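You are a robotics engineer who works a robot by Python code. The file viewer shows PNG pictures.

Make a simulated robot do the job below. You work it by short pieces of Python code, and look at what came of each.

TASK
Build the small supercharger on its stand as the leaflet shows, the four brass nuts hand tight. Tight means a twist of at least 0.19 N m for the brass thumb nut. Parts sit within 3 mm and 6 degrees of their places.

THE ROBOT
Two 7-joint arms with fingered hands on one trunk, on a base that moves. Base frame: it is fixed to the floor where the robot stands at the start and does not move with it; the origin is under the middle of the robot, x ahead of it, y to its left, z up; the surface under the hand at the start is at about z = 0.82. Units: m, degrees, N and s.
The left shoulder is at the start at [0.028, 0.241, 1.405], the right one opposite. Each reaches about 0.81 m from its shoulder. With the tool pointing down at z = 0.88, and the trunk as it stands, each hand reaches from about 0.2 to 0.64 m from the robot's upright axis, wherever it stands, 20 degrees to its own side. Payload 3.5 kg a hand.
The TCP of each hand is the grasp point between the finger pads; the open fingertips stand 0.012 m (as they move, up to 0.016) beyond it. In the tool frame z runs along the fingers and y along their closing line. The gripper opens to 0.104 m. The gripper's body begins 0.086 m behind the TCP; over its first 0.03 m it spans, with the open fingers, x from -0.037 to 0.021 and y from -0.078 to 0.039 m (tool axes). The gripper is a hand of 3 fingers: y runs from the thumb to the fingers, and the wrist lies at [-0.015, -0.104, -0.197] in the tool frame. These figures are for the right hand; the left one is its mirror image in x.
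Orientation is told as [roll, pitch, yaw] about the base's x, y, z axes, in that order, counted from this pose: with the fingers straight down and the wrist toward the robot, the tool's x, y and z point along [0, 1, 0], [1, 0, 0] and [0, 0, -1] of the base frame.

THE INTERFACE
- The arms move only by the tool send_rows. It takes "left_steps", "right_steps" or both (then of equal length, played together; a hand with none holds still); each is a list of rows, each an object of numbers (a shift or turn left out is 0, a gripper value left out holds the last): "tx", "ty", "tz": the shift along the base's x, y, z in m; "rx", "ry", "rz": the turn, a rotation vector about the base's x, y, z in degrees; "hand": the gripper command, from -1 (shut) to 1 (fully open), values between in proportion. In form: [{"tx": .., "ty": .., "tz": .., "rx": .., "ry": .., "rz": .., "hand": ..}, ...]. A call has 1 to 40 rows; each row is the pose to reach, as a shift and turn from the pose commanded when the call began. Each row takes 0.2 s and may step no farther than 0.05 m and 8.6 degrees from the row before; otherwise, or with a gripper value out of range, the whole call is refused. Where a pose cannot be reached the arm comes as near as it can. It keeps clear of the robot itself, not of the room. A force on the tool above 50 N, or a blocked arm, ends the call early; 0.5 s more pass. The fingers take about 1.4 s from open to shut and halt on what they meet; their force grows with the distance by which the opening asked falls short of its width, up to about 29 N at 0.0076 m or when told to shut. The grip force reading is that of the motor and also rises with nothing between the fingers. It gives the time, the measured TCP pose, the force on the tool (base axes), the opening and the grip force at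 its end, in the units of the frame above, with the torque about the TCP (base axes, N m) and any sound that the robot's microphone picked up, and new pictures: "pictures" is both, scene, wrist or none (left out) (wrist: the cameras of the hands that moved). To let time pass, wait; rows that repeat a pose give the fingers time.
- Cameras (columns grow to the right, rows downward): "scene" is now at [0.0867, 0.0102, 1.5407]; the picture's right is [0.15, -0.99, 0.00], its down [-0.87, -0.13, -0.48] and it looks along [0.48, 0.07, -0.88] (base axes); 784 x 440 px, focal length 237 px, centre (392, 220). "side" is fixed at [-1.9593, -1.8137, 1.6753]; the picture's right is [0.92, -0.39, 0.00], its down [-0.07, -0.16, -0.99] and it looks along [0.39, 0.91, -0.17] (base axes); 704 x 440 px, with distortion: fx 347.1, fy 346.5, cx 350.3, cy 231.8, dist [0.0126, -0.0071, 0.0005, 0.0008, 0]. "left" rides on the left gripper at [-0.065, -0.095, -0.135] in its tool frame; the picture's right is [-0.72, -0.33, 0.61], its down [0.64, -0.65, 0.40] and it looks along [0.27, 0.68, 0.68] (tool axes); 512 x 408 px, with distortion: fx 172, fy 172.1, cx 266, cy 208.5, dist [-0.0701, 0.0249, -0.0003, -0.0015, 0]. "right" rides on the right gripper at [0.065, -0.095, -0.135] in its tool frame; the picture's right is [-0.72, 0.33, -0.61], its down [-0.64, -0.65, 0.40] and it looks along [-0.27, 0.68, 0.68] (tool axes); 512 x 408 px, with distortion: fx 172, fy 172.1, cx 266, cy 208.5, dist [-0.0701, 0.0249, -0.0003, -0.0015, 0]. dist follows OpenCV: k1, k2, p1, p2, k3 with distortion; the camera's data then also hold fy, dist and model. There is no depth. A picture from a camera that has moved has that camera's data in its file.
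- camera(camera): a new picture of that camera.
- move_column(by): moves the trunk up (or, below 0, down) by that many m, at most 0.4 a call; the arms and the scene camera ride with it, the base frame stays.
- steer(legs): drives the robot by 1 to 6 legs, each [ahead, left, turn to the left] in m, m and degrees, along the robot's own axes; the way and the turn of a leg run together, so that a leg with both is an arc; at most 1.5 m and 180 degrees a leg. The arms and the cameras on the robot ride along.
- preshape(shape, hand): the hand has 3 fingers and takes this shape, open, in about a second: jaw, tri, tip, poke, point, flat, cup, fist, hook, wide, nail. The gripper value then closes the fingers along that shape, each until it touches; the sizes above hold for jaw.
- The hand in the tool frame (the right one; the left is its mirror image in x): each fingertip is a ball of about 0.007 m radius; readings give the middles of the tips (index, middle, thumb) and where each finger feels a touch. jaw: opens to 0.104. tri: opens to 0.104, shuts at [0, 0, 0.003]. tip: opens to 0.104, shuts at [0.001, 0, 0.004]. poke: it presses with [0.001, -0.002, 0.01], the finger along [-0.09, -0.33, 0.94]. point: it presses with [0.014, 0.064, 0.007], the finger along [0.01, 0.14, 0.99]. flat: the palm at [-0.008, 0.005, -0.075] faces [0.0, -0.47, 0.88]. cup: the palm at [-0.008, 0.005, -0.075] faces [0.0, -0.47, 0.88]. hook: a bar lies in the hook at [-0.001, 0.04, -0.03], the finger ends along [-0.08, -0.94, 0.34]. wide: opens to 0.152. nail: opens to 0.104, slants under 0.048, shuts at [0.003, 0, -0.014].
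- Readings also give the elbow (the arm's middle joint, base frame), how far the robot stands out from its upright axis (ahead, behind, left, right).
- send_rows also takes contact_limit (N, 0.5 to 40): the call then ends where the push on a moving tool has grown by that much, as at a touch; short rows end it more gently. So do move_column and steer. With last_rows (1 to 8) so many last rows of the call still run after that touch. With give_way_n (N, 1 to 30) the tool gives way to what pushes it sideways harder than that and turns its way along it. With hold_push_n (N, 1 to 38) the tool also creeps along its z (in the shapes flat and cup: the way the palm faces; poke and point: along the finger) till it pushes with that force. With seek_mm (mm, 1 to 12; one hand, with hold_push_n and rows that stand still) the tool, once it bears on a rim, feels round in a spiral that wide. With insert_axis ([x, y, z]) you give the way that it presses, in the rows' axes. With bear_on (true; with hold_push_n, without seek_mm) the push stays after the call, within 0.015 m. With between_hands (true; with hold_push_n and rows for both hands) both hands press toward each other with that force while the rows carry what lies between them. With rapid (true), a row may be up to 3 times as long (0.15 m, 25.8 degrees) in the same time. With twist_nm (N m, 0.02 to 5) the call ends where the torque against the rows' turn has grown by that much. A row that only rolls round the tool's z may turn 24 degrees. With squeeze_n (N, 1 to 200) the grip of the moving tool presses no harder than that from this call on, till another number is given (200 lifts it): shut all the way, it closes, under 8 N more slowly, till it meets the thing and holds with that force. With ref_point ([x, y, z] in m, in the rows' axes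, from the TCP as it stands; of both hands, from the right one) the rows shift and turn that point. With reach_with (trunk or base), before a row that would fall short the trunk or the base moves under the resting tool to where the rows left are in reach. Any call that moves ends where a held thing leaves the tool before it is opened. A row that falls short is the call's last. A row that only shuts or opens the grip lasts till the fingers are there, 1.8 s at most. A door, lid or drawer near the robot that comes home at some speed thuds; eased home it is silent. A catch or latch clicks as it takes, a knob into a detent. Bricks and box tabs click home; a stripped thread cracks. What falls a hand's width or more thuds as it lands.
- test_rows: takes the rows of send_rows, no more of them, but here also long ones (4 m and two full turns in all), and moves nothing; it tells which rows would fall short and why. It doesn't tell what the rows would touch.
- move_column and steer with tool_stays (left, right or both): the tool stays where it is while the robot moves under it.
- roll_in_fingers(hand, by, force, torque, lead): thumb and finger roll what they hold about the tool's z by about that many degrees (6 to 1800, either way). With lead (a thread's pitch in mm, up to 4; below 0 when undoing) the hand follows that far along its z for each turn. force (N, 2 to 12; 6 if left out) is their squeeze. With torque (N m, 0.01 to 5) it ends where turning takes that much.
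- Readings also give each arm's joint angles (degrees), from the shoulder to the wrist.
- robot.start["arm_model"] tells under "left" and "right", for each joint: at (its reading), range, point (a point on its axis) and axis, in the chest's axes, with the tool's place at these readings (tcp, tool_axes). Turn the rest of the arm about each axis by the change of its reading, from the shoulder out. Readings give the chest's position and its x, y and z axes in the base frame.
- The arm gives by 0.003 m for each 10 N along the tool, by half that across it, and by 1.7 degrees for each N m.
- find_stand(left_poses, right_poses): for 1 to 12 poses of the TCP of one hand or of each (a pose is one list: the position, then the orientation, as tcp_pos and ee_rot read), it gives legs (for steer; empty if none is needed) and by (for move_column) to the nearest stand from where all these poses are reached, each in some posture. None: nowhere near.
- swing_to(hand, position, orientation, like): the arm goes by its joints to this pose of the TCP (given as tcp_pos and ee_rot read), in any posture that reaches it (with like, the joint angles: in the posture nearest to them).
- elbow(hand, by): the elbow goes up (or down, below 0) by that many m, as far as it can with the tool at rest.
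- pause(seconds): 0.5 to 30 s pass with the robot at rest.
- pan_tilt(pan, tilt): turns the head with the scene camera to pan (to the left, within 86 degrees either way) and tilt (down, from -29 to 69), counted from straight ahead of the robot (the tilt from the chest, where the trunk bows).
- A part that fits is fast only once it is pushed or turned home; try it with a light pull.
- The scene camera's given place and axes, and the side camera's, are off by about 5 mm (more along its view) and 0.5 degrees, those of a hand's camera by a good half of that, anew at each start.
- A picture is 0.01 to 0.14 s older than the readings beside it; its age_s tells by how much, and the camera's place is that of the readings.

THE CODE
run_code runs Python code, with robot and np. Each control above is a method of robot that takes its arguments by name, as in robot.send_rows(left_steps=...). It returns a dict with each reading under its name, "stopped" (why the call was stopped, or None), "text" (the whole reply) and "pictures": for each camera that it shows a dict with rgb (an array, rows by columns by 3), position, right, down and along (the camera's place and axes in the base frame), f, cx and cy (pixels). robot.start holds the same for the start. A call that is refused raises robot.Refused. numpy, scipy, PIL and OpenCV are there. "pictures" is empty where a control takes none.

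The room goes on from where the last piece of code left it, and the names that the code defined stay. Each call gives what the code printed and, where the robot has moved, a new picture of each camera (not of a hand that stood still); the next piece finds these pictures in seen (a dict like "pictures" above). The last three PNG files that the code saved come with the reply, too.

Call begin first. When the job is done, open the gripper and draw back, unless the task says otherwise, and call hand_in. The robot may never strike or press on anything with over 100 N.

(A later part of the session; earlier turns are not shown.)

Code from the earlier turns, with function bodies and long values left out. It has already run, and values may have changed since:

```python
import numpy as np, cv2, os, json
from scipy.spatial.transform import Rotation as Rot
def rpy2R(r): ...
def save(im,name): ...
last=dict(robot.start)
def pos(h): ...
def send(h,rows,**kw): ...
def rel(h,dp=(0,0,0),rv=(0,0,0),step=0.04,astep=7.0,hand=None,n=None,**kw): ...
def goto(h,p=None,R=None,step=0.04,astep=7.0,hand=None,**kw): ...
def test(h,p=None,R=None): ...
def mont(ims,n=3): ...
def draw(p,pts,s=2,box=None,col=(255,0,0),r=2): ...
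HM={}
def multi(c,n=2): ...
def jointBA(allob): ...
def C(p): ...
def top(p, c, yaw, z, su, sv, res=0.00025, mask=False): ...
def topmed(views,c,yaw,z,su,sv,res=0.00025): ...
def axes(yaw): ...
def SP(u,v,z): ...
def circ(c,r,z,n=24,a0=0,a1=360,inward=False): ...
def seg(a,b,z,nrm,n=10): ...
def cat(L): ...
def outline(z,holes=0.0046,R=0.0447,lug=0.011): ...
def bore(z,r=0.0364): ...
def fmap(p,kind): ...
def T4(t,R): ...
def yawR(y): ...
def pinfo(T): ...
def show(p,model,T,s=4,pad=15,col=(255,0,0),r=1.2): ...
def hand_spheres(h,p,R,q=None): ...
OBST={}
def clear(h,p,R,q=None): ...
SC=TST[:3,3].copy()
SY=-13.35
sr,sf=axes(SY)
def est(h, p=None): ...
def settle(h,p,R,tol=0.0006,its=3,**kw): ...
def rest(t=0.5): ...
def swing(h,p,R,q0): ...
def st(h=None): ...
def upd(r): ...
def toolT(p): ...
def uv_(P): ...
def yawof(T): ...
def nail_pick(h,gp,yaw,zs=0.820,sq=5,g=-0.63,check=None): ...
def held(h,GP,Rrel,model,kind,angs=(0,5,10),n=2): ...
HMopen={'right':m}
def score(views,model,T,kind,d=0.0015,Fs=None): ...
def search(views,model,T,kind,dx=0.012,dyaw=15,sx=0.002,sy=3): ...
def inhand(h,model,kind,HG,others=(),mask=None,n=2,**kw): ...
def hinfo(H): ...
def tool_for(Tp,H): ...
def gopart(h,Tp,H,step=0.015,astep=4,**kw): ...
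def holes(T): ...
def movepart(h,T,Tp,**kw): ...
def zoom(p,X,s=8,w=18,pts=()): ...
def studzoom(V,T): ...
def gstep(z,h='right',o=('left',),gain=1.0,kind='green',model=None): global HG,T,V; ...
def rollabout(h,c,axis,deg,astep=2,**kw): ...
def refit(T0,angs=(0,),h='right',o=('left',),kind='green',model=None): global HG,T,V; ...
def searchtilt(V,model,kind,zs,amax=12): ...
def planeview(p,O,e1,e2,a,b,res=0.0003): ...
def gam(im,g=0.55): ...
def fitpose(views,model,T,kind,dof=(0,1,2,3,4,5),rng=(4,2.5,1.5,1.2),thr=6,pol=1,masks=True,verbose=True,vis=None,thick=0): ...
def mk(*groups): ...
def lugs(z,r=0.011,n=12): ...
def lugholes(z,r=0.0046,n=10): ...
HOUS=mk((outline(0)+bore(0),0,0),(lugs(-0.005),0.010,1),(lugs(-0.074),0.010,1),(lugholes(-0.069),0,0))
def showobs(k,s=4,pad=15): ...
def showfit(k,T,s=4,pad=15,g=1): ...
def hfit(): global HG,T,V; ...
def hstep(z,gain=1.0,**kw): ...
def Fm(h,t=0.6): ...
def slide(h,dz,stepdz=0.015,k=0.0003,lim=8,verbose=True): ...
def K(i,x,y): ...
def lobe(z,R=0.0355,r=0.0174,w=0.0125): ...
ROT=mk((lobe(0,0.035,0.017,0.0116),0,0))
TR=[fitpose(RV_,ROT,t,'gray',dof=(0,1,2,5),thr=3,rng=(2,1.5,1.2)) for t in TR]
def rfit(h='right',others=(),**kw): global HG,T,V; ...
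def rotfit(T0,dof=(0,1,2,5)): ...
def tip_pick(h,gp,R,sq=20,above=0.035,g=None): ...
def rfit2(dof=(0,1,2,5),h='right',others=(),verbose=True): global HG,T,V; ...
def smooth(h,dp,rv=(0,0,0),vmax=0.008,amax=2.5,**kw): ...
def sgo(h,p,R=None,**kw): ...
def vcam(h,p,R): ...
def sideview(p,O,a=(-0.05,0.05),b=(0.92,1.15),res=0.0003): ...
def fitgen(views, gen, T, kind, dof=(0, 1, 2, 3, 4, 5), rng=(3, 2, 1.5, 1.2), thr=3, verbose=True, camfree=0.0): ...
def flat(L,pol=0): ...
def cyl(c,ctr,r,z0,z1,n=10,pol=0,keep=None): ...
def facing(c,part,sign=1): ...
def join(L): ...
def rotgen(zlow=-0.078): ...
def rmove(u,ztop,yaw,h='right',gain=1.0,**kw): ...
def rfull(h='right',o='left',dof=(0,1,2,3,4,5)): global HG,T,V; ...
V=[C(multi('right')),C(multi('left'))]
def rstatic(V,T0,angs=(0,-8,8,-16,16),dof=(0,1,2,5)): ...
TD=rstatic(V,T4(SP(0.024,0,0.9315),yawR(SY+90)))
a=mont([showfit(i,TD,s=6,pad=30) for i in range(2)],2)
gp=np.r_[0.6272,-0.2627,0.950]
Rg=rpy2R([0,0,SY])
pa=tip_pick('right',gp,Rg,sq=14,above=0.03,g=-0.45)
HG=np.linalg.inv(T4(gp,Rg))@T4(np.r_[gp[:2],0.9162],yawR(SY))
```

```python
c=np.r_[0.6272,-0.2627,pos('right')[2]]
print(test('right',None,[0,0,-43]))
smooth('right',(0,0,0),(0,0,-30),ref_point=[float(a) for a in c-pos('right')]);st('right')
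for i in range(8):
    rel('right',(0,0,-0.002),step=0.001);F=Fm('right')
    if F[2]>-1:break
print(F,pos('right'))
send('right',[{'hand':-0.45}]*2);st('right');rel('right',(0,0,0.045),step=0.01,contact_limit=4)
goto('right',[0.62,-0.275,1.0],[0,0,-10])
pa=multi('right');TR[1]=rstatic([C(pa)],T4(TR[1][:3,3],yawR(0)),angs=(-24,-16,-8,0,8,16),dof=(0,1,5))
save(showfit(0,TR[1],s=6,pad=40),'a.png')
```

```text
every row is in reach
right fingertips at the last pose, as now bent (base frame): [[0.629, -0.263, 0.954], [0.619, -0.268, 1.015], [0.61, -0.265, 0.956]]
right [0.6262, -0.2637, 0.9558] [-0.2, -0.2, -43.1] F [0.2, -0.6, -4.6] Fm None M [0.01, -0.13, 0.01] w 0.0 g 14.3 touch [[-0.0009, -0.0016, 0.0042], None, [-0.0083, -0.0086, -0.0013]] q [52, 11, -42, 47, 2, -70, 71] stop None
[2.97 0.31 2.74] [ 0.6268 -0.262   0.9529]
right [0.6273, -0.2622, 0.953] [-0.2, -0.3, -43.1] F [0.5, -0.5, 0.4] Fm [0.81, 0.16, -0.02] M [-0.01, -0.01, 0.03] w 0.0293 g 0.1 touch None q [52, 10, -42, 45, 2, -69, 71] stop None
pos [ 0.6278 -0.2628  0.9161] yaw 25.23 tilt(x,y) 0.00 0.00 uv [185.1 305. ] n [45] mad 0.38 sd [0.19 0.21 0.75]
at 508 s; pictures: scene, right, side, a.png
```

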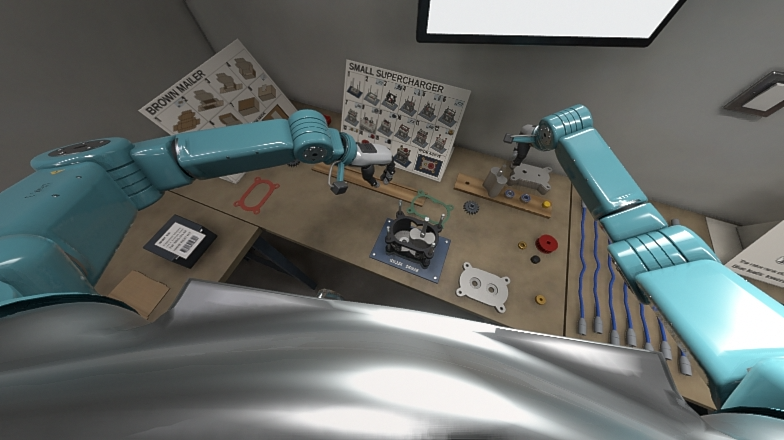

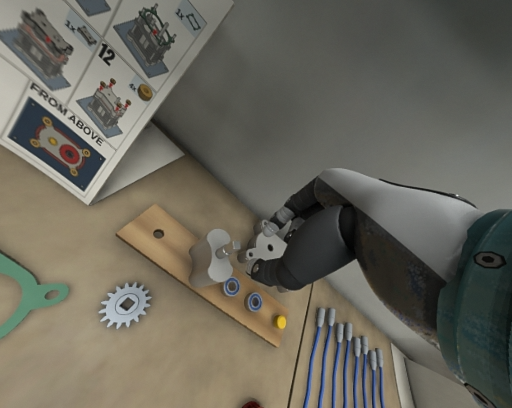

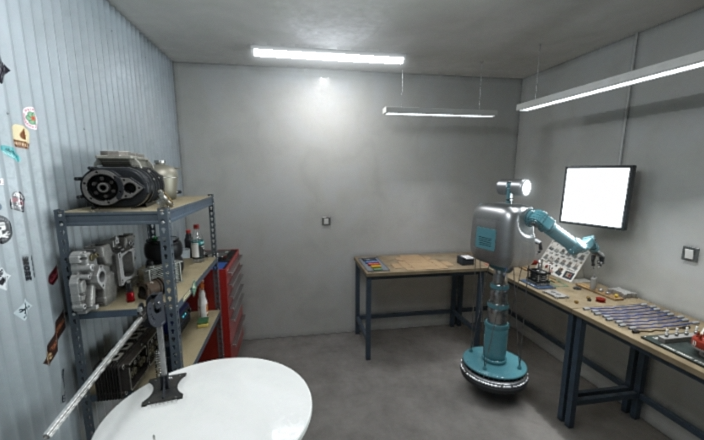

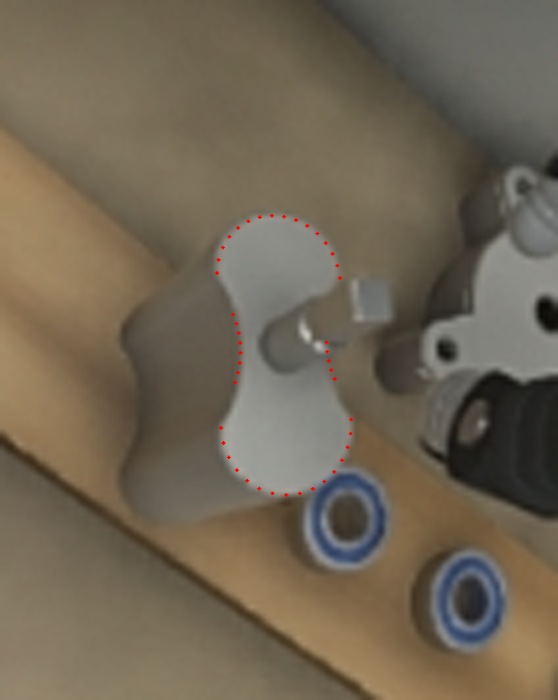

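```python
r=upd(robot.move_column(by=-0.07,tool_stays='both'));st();print(last['chest position'])
upd(robot.preshape(shape='tri',hand='right'));send('right',[{'hand':0.75}]);print(last['right_width'],last['right_fingertips'])
Rg=rpy2R([0,0,yawof(TR[1])]);gp=np.r_[0.6275,-0.2627,0.9115]+Rg[:,0]*0.001
print(test('right',gp,Rg))
goto('right',gp+[0,0,0.075],Rg,step=0.02)
pa=tip_pick('right',gp,Rg,sq=18,above=0.03)
pb=multi('right');pb['mask']=HMopen['right'];T=rstatic([C(pb)],TR[1],angs=(0,),dof=(0,1,5));HG=np.linalg.inv(toolT(pb))@T;print(hinfo(HG))
rel('right',(0,0,0.006),step=0.002);print(Fm('right',1.5));st('right');print(last['right_fingertips'])
HM0=HM['right'];HM['right']=HMopen['right'];rfit2((0,1,5));rest(2);rfit2((0,1,5))
save(showfit(0,T,s=6,pad=40),'a.png')
```

```text
left [0.4507, 0.0885, 1.041] [-0.3, -5.2, -50.3] F [-0.5, 0.0, 0.0] Fm None M [-0.03, 0.01, 0.01] w 0.007 g 0.1 touch None q [69, 46, -76, 116, 59, -54, 21] stop None
right [0.6202, -0.2732, 1.0012] [-0.1, 0.0, -10.3] F [0.4, 0.4, -0.5] Fm None M [0.01, 0.01, 0.01] w 0.029 g 0.0 touch None q [52, 30, -39, 78, 27, -75, 37] stop None
[0.0213, -0.0001, 1.309]
0.0914 [[0.008, 0.0523, 0.0052], [-0.009, 0.0528, 0.0036], [-0.0002, -0.0532, 0.0033]]
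every row is in reach
right fingertips at the last pose, as now bent (base frame): [[0.67, -0.232, 0.906], [0.678, -0.248, 0.907], [0.578, -0.285, 0.909]]
settle [-0.0015  0.0008  0.0004]
right [0.625, -0.2605, 0.9128] [-0.1, -0.1, 25.3] F [0.1, 0.3, 0.2] Fm [0.13, 0.31, 0.24] M [0.04, -0.02, 0.0] w 0.0618 g 18.1 touch [[0.007, 0.0326, 0.0048], [-0.0059, 0.0355, 0.0041], [-0.0005, -0.0343, 0.0027]] q [51, 27, -39, 56, 54, -52, -16] stop None
[[0.0093, 0.037, 0.0042], [-0.0089, 0.0403, 0.0039], [0.001, -0.0389, 0.0031]]
pos [ 0.626  -0.2638  0.9161] yaw 22.70 tilt(x,y) 0.00 0.00 uv [186.4 303.6] n [22] mad 0.37 sd [0.51 0.33 1.33]
inhand t [-2.6 -0.5 -3.9] rot [0.1  0.15 2.58]
[ 0.08  0.02 -5.22]
right [0.626, -0.2611, 0.9162] [-0.1, -0.1, 25.3] F [0.2, 0.5, -5.1] Fm [0.08, 0.02, -5.22] M [0.03, 0.06, 0.0] w 0.062 g 17.8 touch [[0.0071, 0.0327, 0.0037], [-0.0066, 0.0355, 0.0041], [0.0, -0.0353, 0.0035]] q [51, 27, -39, 57, 54, -53, -15] stop None
[[0.0093, 0.037, 0.0042], [-0.0089, 0.0403, 0.0039], [0.001, -0.0389, 0.0031]]
pos [ 0.6263 -0.2636  0.9205] yaw 22.57 tilt(x,y) 0.01 -0.10 uv [186.1 303.8] n [21] mad 0.25 sd [0.23 0.24 0.61]
inhand t [-2.8 -1.  -3.9] rot [0.11 0.15 2.7 ] [[0.0071, 0.0327, 0.0037], [-0.0066, 0.0355, 0.0041], [0.0, -0.0353, 0.0035]] 17.8
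pos [ 0.6257 -0.2635  0.9204] yaw 23.67 tilt(x,y) 0.00 -0.10 uv [186.1 303.2] n [23] mad 0.51 sd [0.65 0.41 1.34]
inhand t [-2.4 -1.5 -3.9] rot [0.1  0.15 1.59] [[0.0068, 0.0333, 0.0037], [-0.0076, 0.0352, 0.0043], [-0.0003, -0.0349, 0.0034]] 18.6
at 526 s; pictures: scene, right, side, a.png
```

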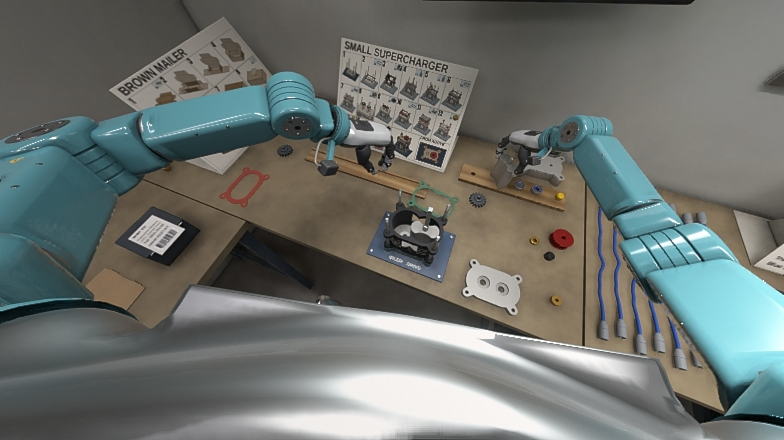

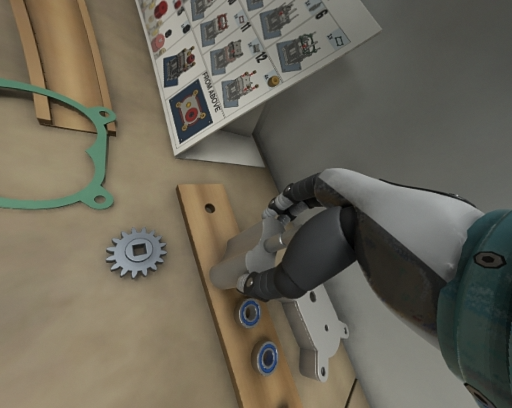

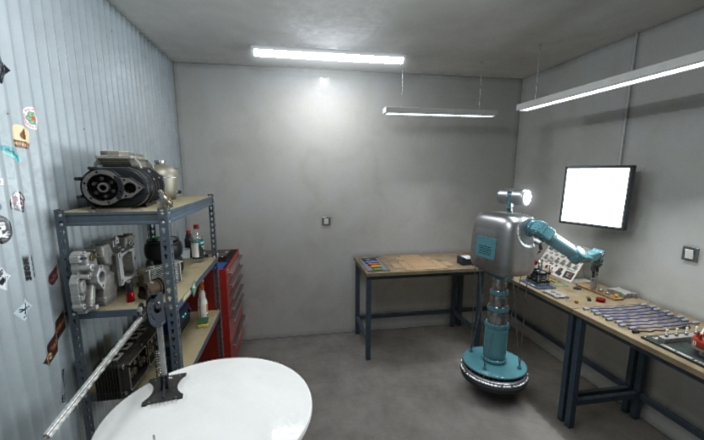

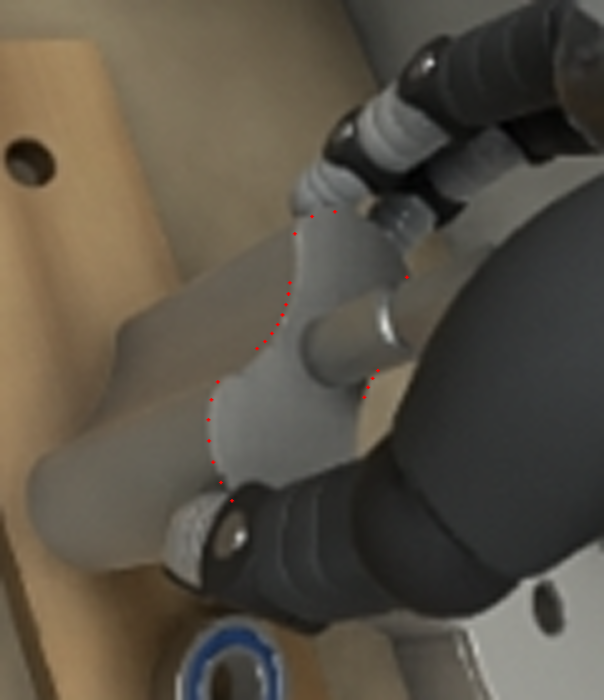

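```python
goto('left',[0.46,0.17,0.99],[0,-10,-65],step=0.025)
smooth('right',(0,0,0.03),vmax=0.005);assert not last['stopped']
sgo('right',SP(0.08,0.19,1.06),[0,0,0],vmax=0.012);assert not last['stopped']
sgo('right',SP(-0.027,0.13,1.11),[0,0,SY],vmax=0.012);assert not last['stopped']
print(test('right',SP(-0.027,0.0,1.11),[0,0,SY]))
sgo('right',SP(-0.027,0.0,1.11),[0,0,SY],vmax=0.01);st('right');assert not last['stopped']
sgo('right',SP(-0.027,0.0,1.04),[0,0,SY],vmax=0.008,contact_limit=4);st('right')
rfull();TD=rstatic([V[1]],TD,angs=(0,),dof=(5,))
save(mont([show(v,ROT,T,s=5,pad=70) for v in V],2),'a.png')
```

```text
every row is in reach
right fingertips at the last pose, as now bent (base frame): [[0.418, 0.015, 1.108], [0.417, -0.002, 1.108], [0.341, 0.024, 1.108]]
right [0.3799, 0.0153, 1.1113] [-0.1, -0.1, -13.2] F [0.3, -0.5, -4.7] Fm None M [0.0, 0.01, 0.0] w 0.0615 g 18.1 touch [[0.0066, 0.0324, 0.0043], [-0.0069, 0.0355, 0.0034], [0.0011, -0.0354, 0.0035]] q [90, 6, -87, 117, 55, -113, 116] stop None
right [0.3816, 0.0129, 1.0379] [-0.1, 0.0, -13.6] F [-0.1, -0.7, -4.8] Fm None M [0.0, -0.02, 0.0] w 0.0615 g 17.5 touch [[0.0074, 0.0333, 0.0038], [-0.0069, 0.0351, 0.0037], [0.0, -0.0352, 0.0033]] q [93, 6, -103, 116, 54, -100, 125] stop None
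pos [0.3806 0.009  1.039 ] yaw -12.11 tilt(x,y) -0.74 -3.46 uv [-22.3   1.8] n [59, 82] mad 0.35 sd [0.15 0.19 0.17 0.21 0.17 0.44]
   inhand t [-4.1  0.  -0.6] rot [ 0.03  3.59 -1.54] stub [-27.9   1.7 949.2] F [-0.1, -0.7, -4.8] [[0.0074, 0.0333, 0.0038], [-0.0069, 0.0351, 0.0037], [0.0, -0.0352, 0.0033]]
pos [ 0.3684 -0.036   0.9308] yaw 85.81 tilt(x,y) 0.00 0.00 uv [24.3  0.3] n [25] mad 0.45 sd [1.4]
at 544 s; pictures: scene, right, left, side, a.png
```

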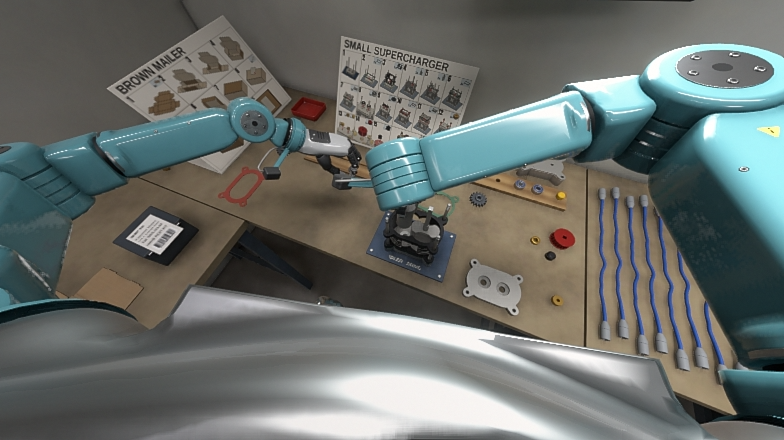

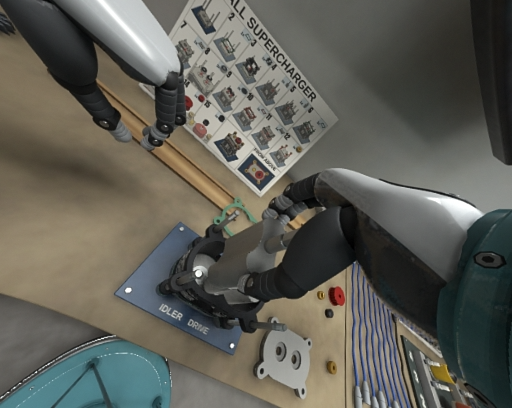

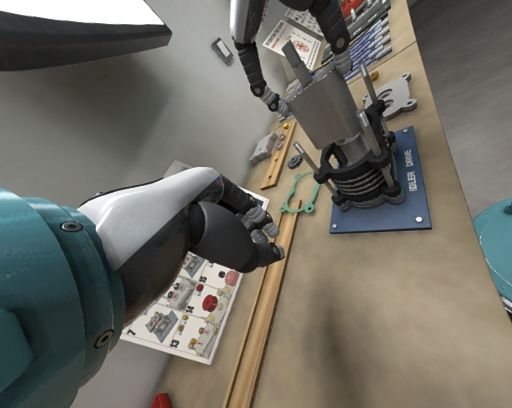

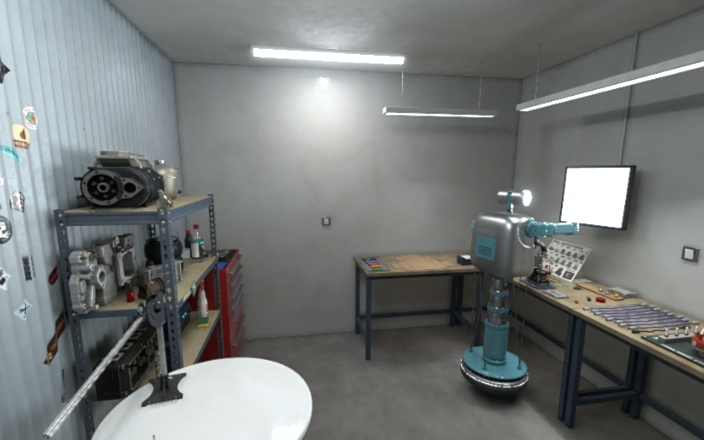

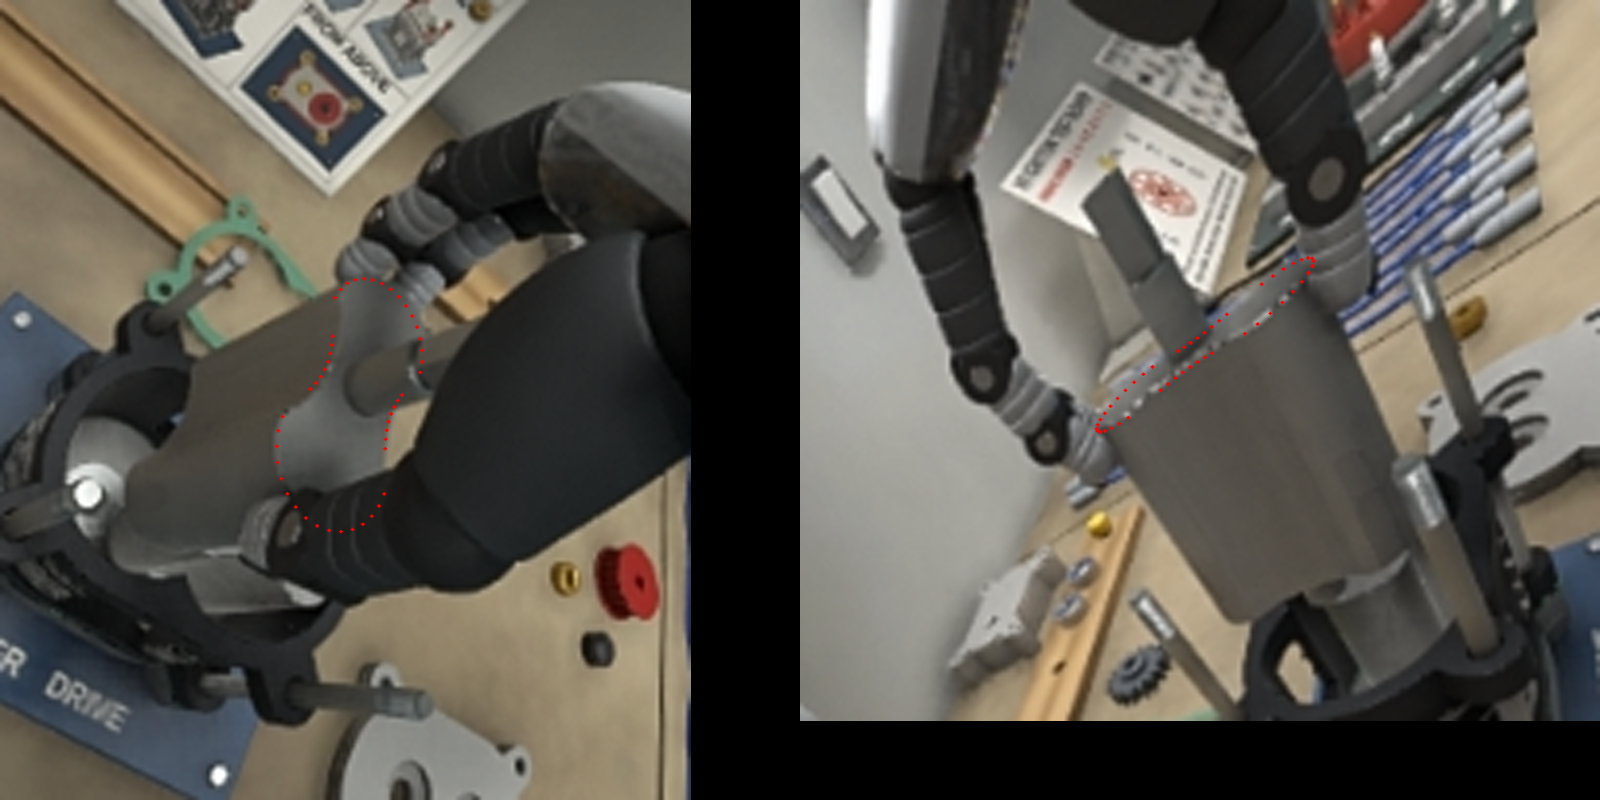

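```python
def istep(u,z,yaw=SY-1.5,gain=1,**kw):
    Tp=T4(SP(u,0.0003,z),yawR(yaw));Tp[:2,3]=T[:2,3]+gain*(Tp[:2,3]-T[:2,3])
    rv=gain*Rot.from_matrix(Tp[:3,:3]@T[:3,:3].T).as_rotvec(degrees=True)
    smooth('right',Tp[:3,3]-T[:3,3],rv,ref_point=[float(a) for a in T[:3,3]-pos('right')],**{'vmax':0.005,'amax':1,**kw});rfull()
istep(-0.027,1.017,contact_limit=4)
istep(-0.027,1.015,gain=0.7)
istep(-0.027,1.000,gain=0.6,vmax=0.003,contact_limit=3);print(Fm('right'))
save(mont([show(v,ROT,T,s=5,pad=70) for v in V],2),'a.png')
```

```text
pos [0.3792 0.0154 1.0201] yaw -15.86 tilt(x,y) -0.83 -0.77 uv [-28.3  -1.1] n [57, 62] mad 0.40 sd [0.18 0.28 0.27 0.29 0.19 0.66]
   inhand t [-3.3 -0.3 -1.3] rot [-0.32  4.31 -0.36] stub [-29.8  -0.1 930.1] F [-0.2, -0.2, -5.1] [[0.0068, 0.0334, 0.0038], [-0.0066, 0.0349, 0.0032], [0.0011, -0.0357, 0.0033]]
pos [0.3792 0.0137 1.0143] yaw -17.17 tilt(x,y) -0.00 -1.16 uv [-26.6  -0.7] n [49, 64] mad 0.33 sd [0.15 0.26 0.25 0.32 0.19 0.72]
   inhand t [-4.5  1.2 -1.5] rot [0.43 5.11 1.38] stub [-28.4  -1.1 924.3] F [0.1, -0.4, -4.6] [[0.0068, 0.0323, 0.0043], [-0.0065, 0.0347, 0.0045], [0.0003, -0.0348, 0.0033]]
>> stopped in row 4 (right hand): the force on the tool changed by as much as was asked; the commanded pose now lies on the row's line, as far along as the tool got
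STOPPED: stopped in row 4 (right hand): the force on the tool changed by as much as was asked; the commanded pose now lies on the row's line, as far along as the tool got
pos [0.3803 0.0126 1.0102] yaw -13.64 tilt(x,y) 0.60 -0.66 uv [-25.8   0.7] n [55, 70] mad 0.31 sd [0.13 0.22 0.18 0.21 0.16 0.41]
   inhand t [-4.7  0.9 -1.1] rot [ 0.09  4.65 -1.58] stub [-26.6  -0.5 920.2] F [0.3, -0.7, -4.9] [[0.0076, 0.033, 0.0037], [-0.0073, 0.0347, 0.0041], [-0.0005, -0.0358, 0.0029]]
[-0.47 -0.62 -3.47]
at 548 s; pictures: scene, right, side, a.png
```

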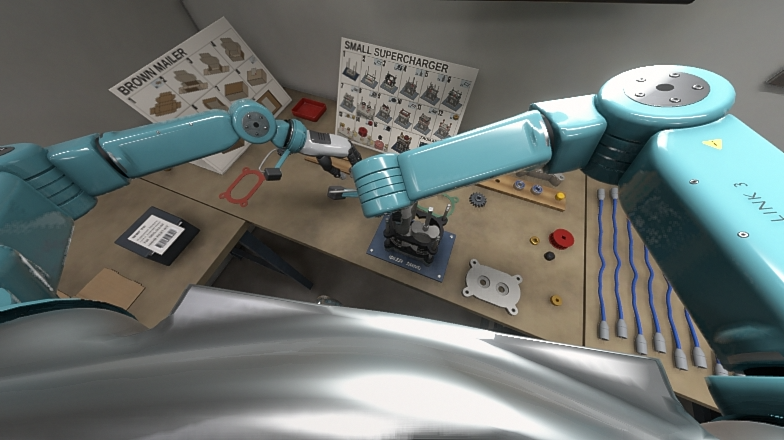

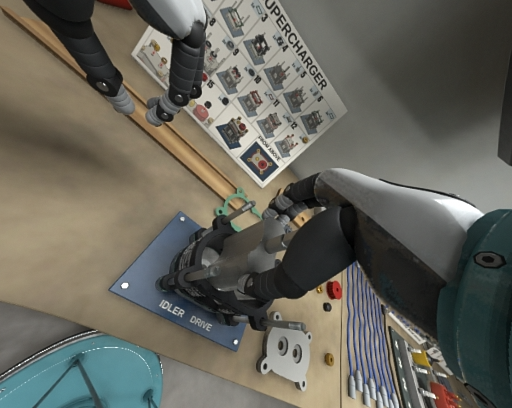

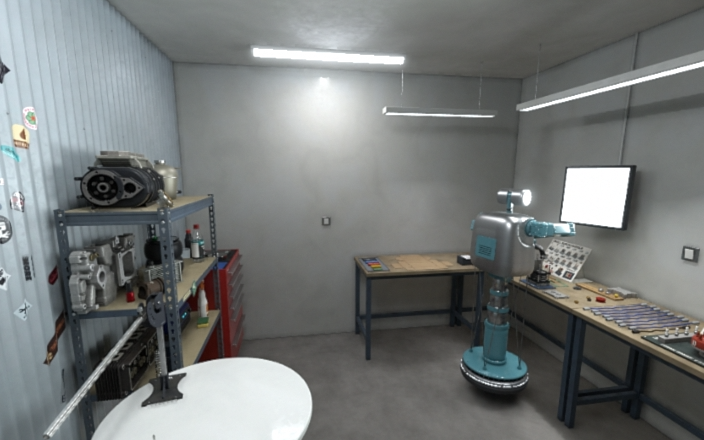

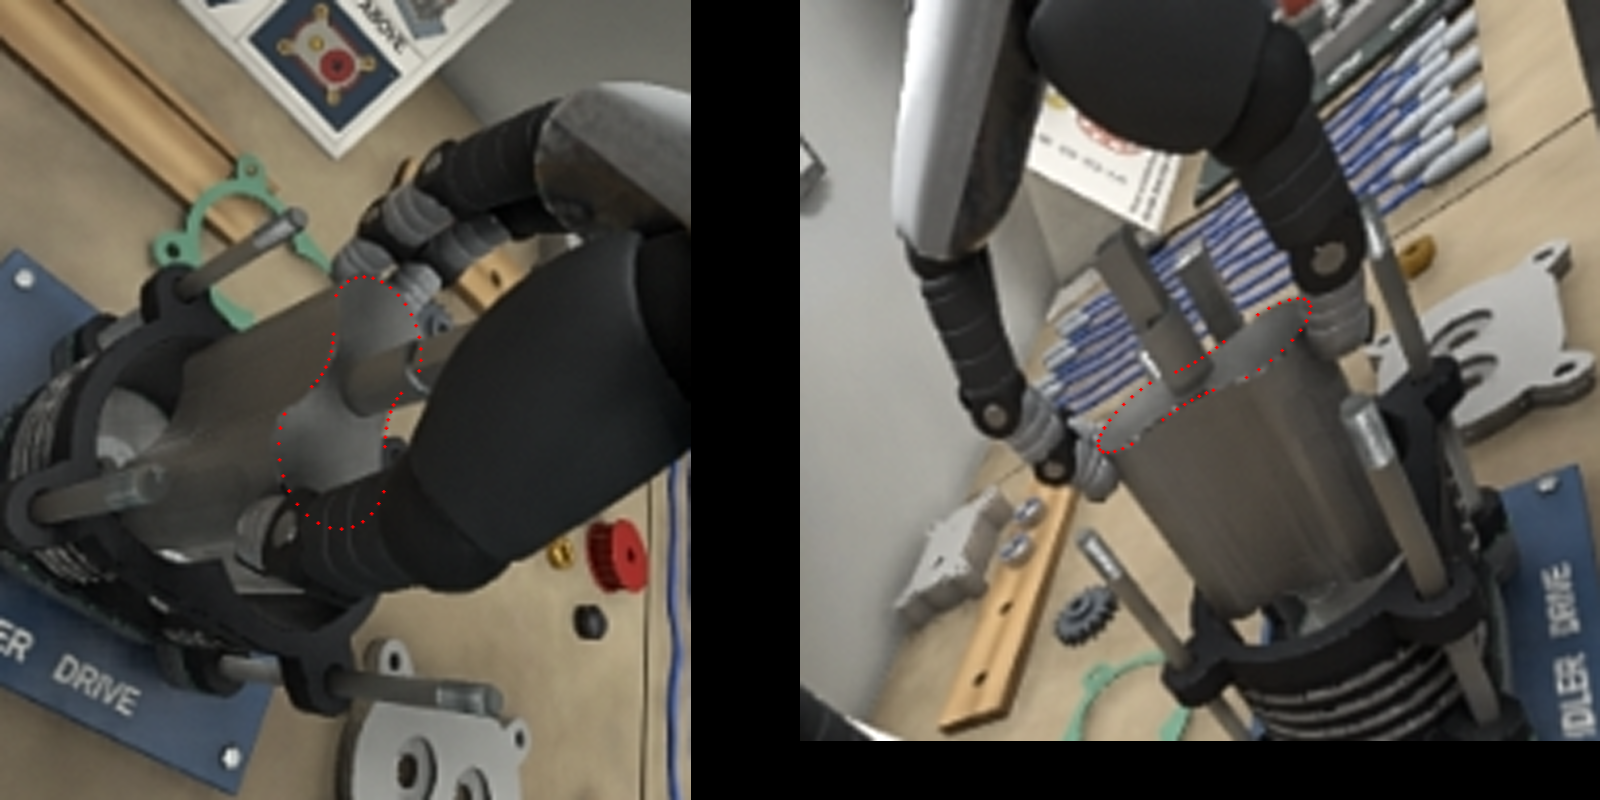

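```python
def FM(h,n=6):
    F=[];Mo=[]
    for i in range(n):
        rest(0.5);F.append(last[h+'_mean force']);Mo.append(last[h+'_moment'])
    return np.mean(F,0),np.mean(Mo,0)
def tos(v): return np.array([v@sr,v@sf,v[2]])
rel('right',(0,0,0.003),n=2);F0,M0=FM('right',4)
rel('right',(0,0,-0.0055),n=4);F1,M1=FM('right',4)
print(tos(F0),tos(M0),tos(F1),tos(M1))
dF=tos(F1-F0);dM=tos(M1-M0)
# contact at r=(u,v,-0.08): M=r x F
print('u,v',(-0.08*dF[0]-dM[1])/dF[2],(dM[0]-0.08*dF[1])/dF[2]);rfull()
```

```text
[-0.0211 -0.041  -5.1925] [ 0.0051  0.0218 -0.0125] [-0.0932 -0.0838 -5.0575] [0.0068 0.0145 0.0075]
u,v 0.0967599470558525 0.03818852086502238
pos [0.3809 0.0118 1.0076] yaw -14.11 tilt(x,y) -0.72 0.23 uv [-25.2   1.4] n [55, 75] mad 0.43 sd [0.21 0.36 0.32 0.29 0.2  0.59]
   inhand t [-5.   1.7 -0.6] rot [-0.68  4.42 -1.08] stub [-25.1   2.5 917.6] F [-0.4, 0.4, -4.4] [[0.0073, 0.0331, 0.0041], [-0.0068, 0.035, 0.004], [0.0, -0.0356, 0.0027]]
at 554 s; pictures: scene, side
```

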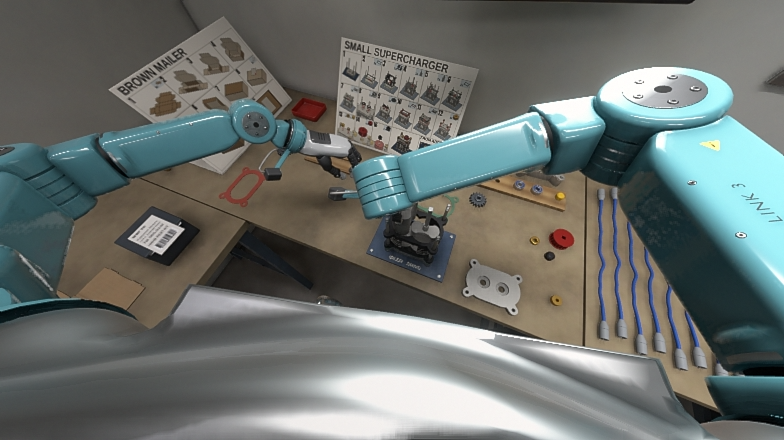

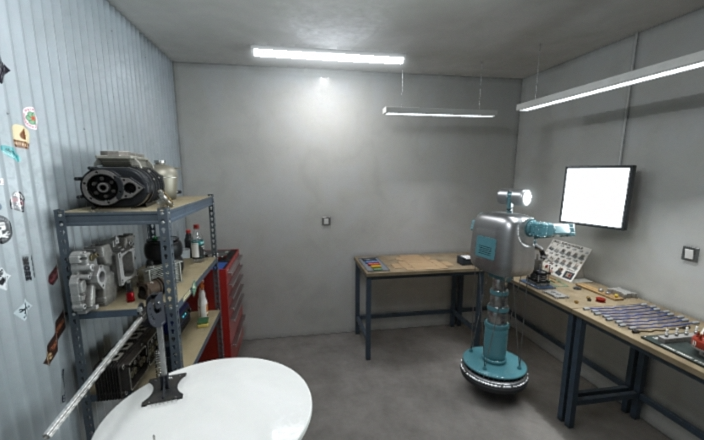

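```python
for z in (0.990,0.970,0.955,0.946):
    istep(-0.0245,z,gain=0.6,vmax=0.004,contact_limit=5)
    if last['stopped']:break
print(Fm('right'));st('right')
save(mont([show(v,ROT,T,s=5,pad=60) for v in V],2),'a.png')
```

```text
>> stopped in row 6 (right hand): the force on the tool changed by as much as was asked; the commanded pose now lies on the row's line, as far along as the tool got
STOPPED: stopped in row 6 (right hand): the force on the tool changed by as much as was asked; the commanded pose now lies on the row's line, as far along as the tool got
pos [0.3791 0.012  0.9909] yaw -11.76 tilt(x,y) -3.66 5.69 uv [-24.9  -0.4] n [39, 52] mad 0.46 sd [0.29 0.42 0.46 0.42 0.28 0.84]
   inhand t [-5.1  1.3  4.4] rot [-5.44 -0.09 -3.01] stub [-17.6   7.3 901.5] F [-0.4, 0.4, -0.4] None
[ 0.13  0.07 -0.09]
right [0.3791, 0.0179, 0.9945] [-4.6, 0.4, -15.2] F [-0.2, -0.1, 0.0] Fm [0.13, 0.07, -0.09] M [0.02, -0.01, -0.01] w 0.0002 g 18.6 touch None q [88, 1, -107, 108, 51, -100, 124] stop None
at 557 s; pictures: scene, right, side, a.png
```

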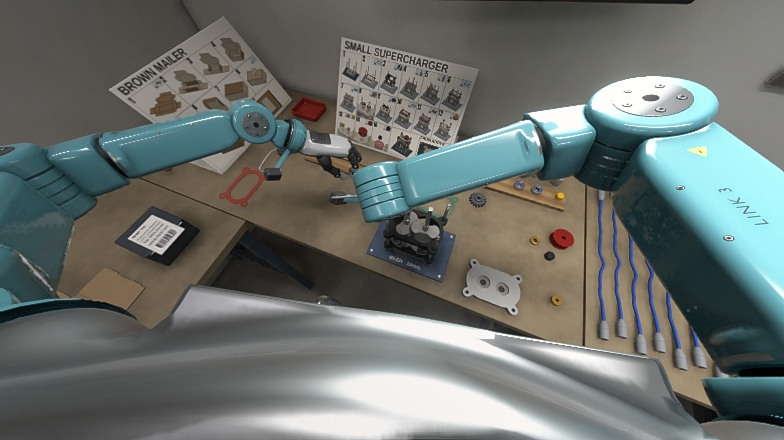

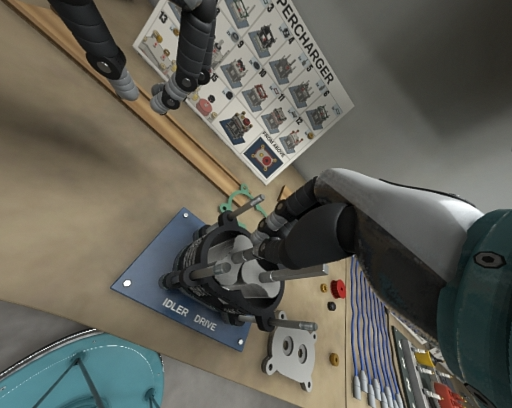

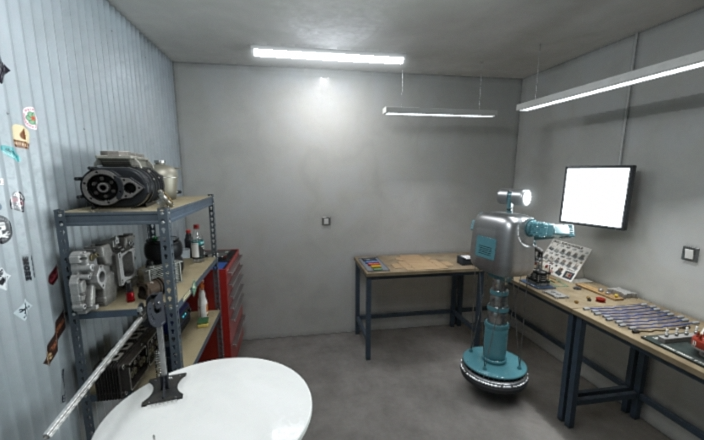

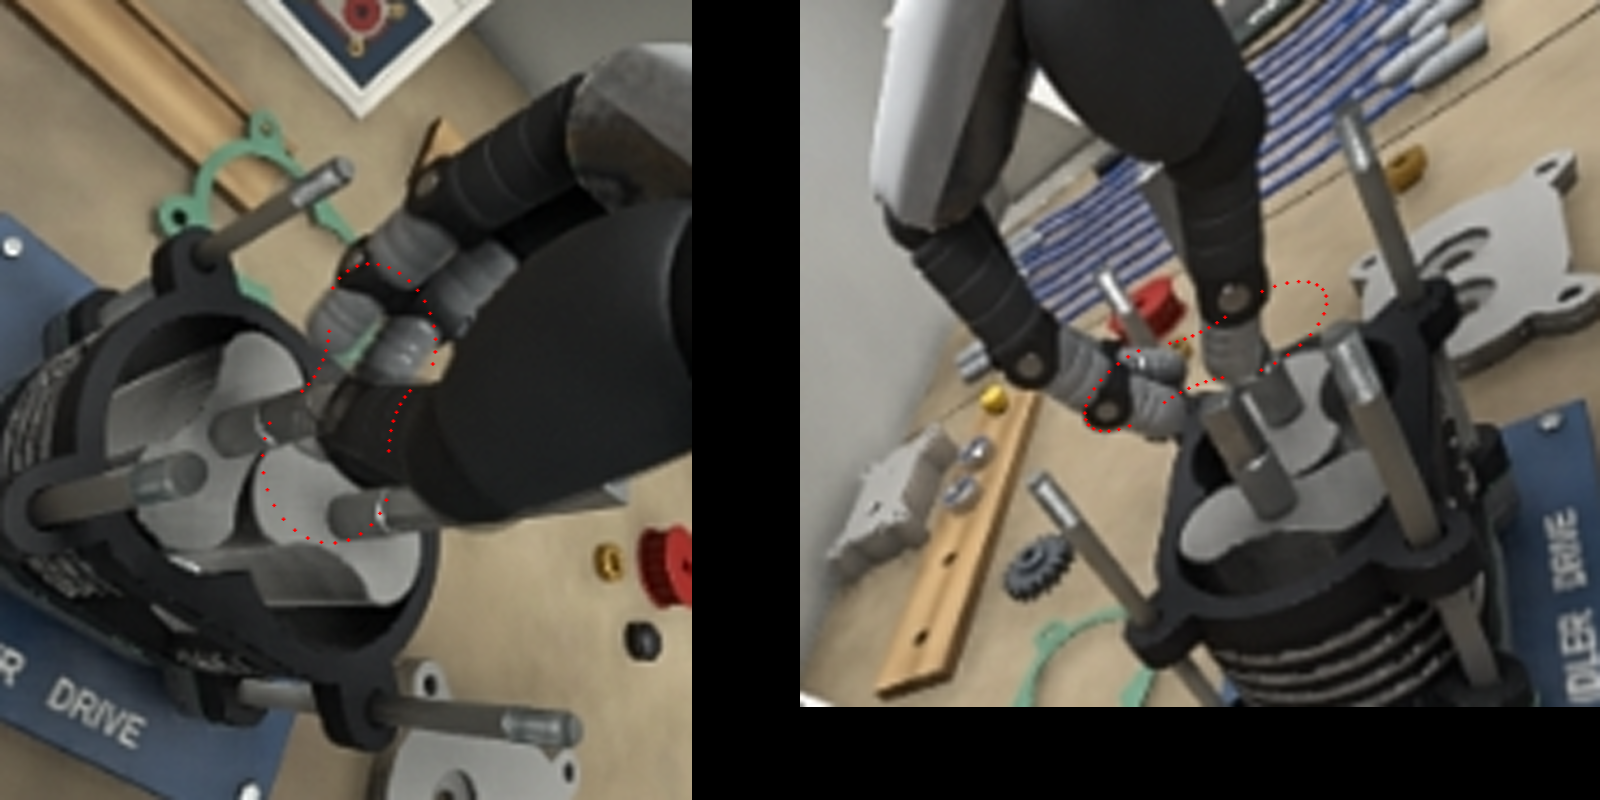

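```python
HM['right']=HM0
rel('right',(0,0,0.06),step=0.015,contact_limit=5)
goto('right',SP(0.09,0.05,1.06),[0,10,-10],hand=-0.85)
W=[multi('right')]
goto('right',SP(0.10,0.07,1.06),[0,10,35]);W.append(multi('right'))
goto('right',SP(0.2,0.07,1.06),[0,0,35])
goto('left',SP(-0.09,0.06,1.06),[0,10,-15]);W.append(multi('left'))
goto('left',SP(-0.11,0.07,1.06),[0,10,-50]);W.append(multi('left'))
V=[C(p) for p in W]
TD=rstatic(V,T4(SP(0.024,0,0.931),yawR(SY+90)));TI=rstatic(V,T4(SP(-0.024,0,0.931),yawR(SY)))
TH=fitpose(V,HOUS,T4(SP(0,0,0.931),yawR(SY)),'dark',thr=3,dof=(0,1,2,5))
save(gam(mont([top(v,SC,SY,0.931,0.075,0.058,0.0002) for v in V],2),0.7),'a.png')
```

```text
goto err [-0.001  -0.0025  0.0038] [0.5 0.1 0.2]
goto err [ 0.0033  0.0021 -0.0021] [-0.   0.2 -0.3]
goto err [-0.0016 -0.0023  0.0025] [-0.1 -0.1  0.6]
pos [ 0.3679 -0.0362  0.9324] yaw 80.92 tilt(x,y) 0.00 0.00 uv [24.6 -0.1] n [39, 42, 35, 42] mad 0.42 sd [0.13 0.13 0.61 0.48]
pos [0.3791 0.0108 0.9316] yaw -23.39 tilt(x,y) 0.00 0.00 uv [-23.7  -0.1] n [39, 44, 40, 43] mad 0.50 sd [0.18 0.17 0.62 0.57]
pos [ 0.3732 -0.0126  0.9312] yaw -13.41 tilt(x,y) 0.00 0.00 uv [ 0.4 -0.4] n [239, 257, 232, 262] mad 0.52 sd [0.07 0.07 0.22 0.07]
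at 568 s; pictures: scene, right, left, side, a.png
```

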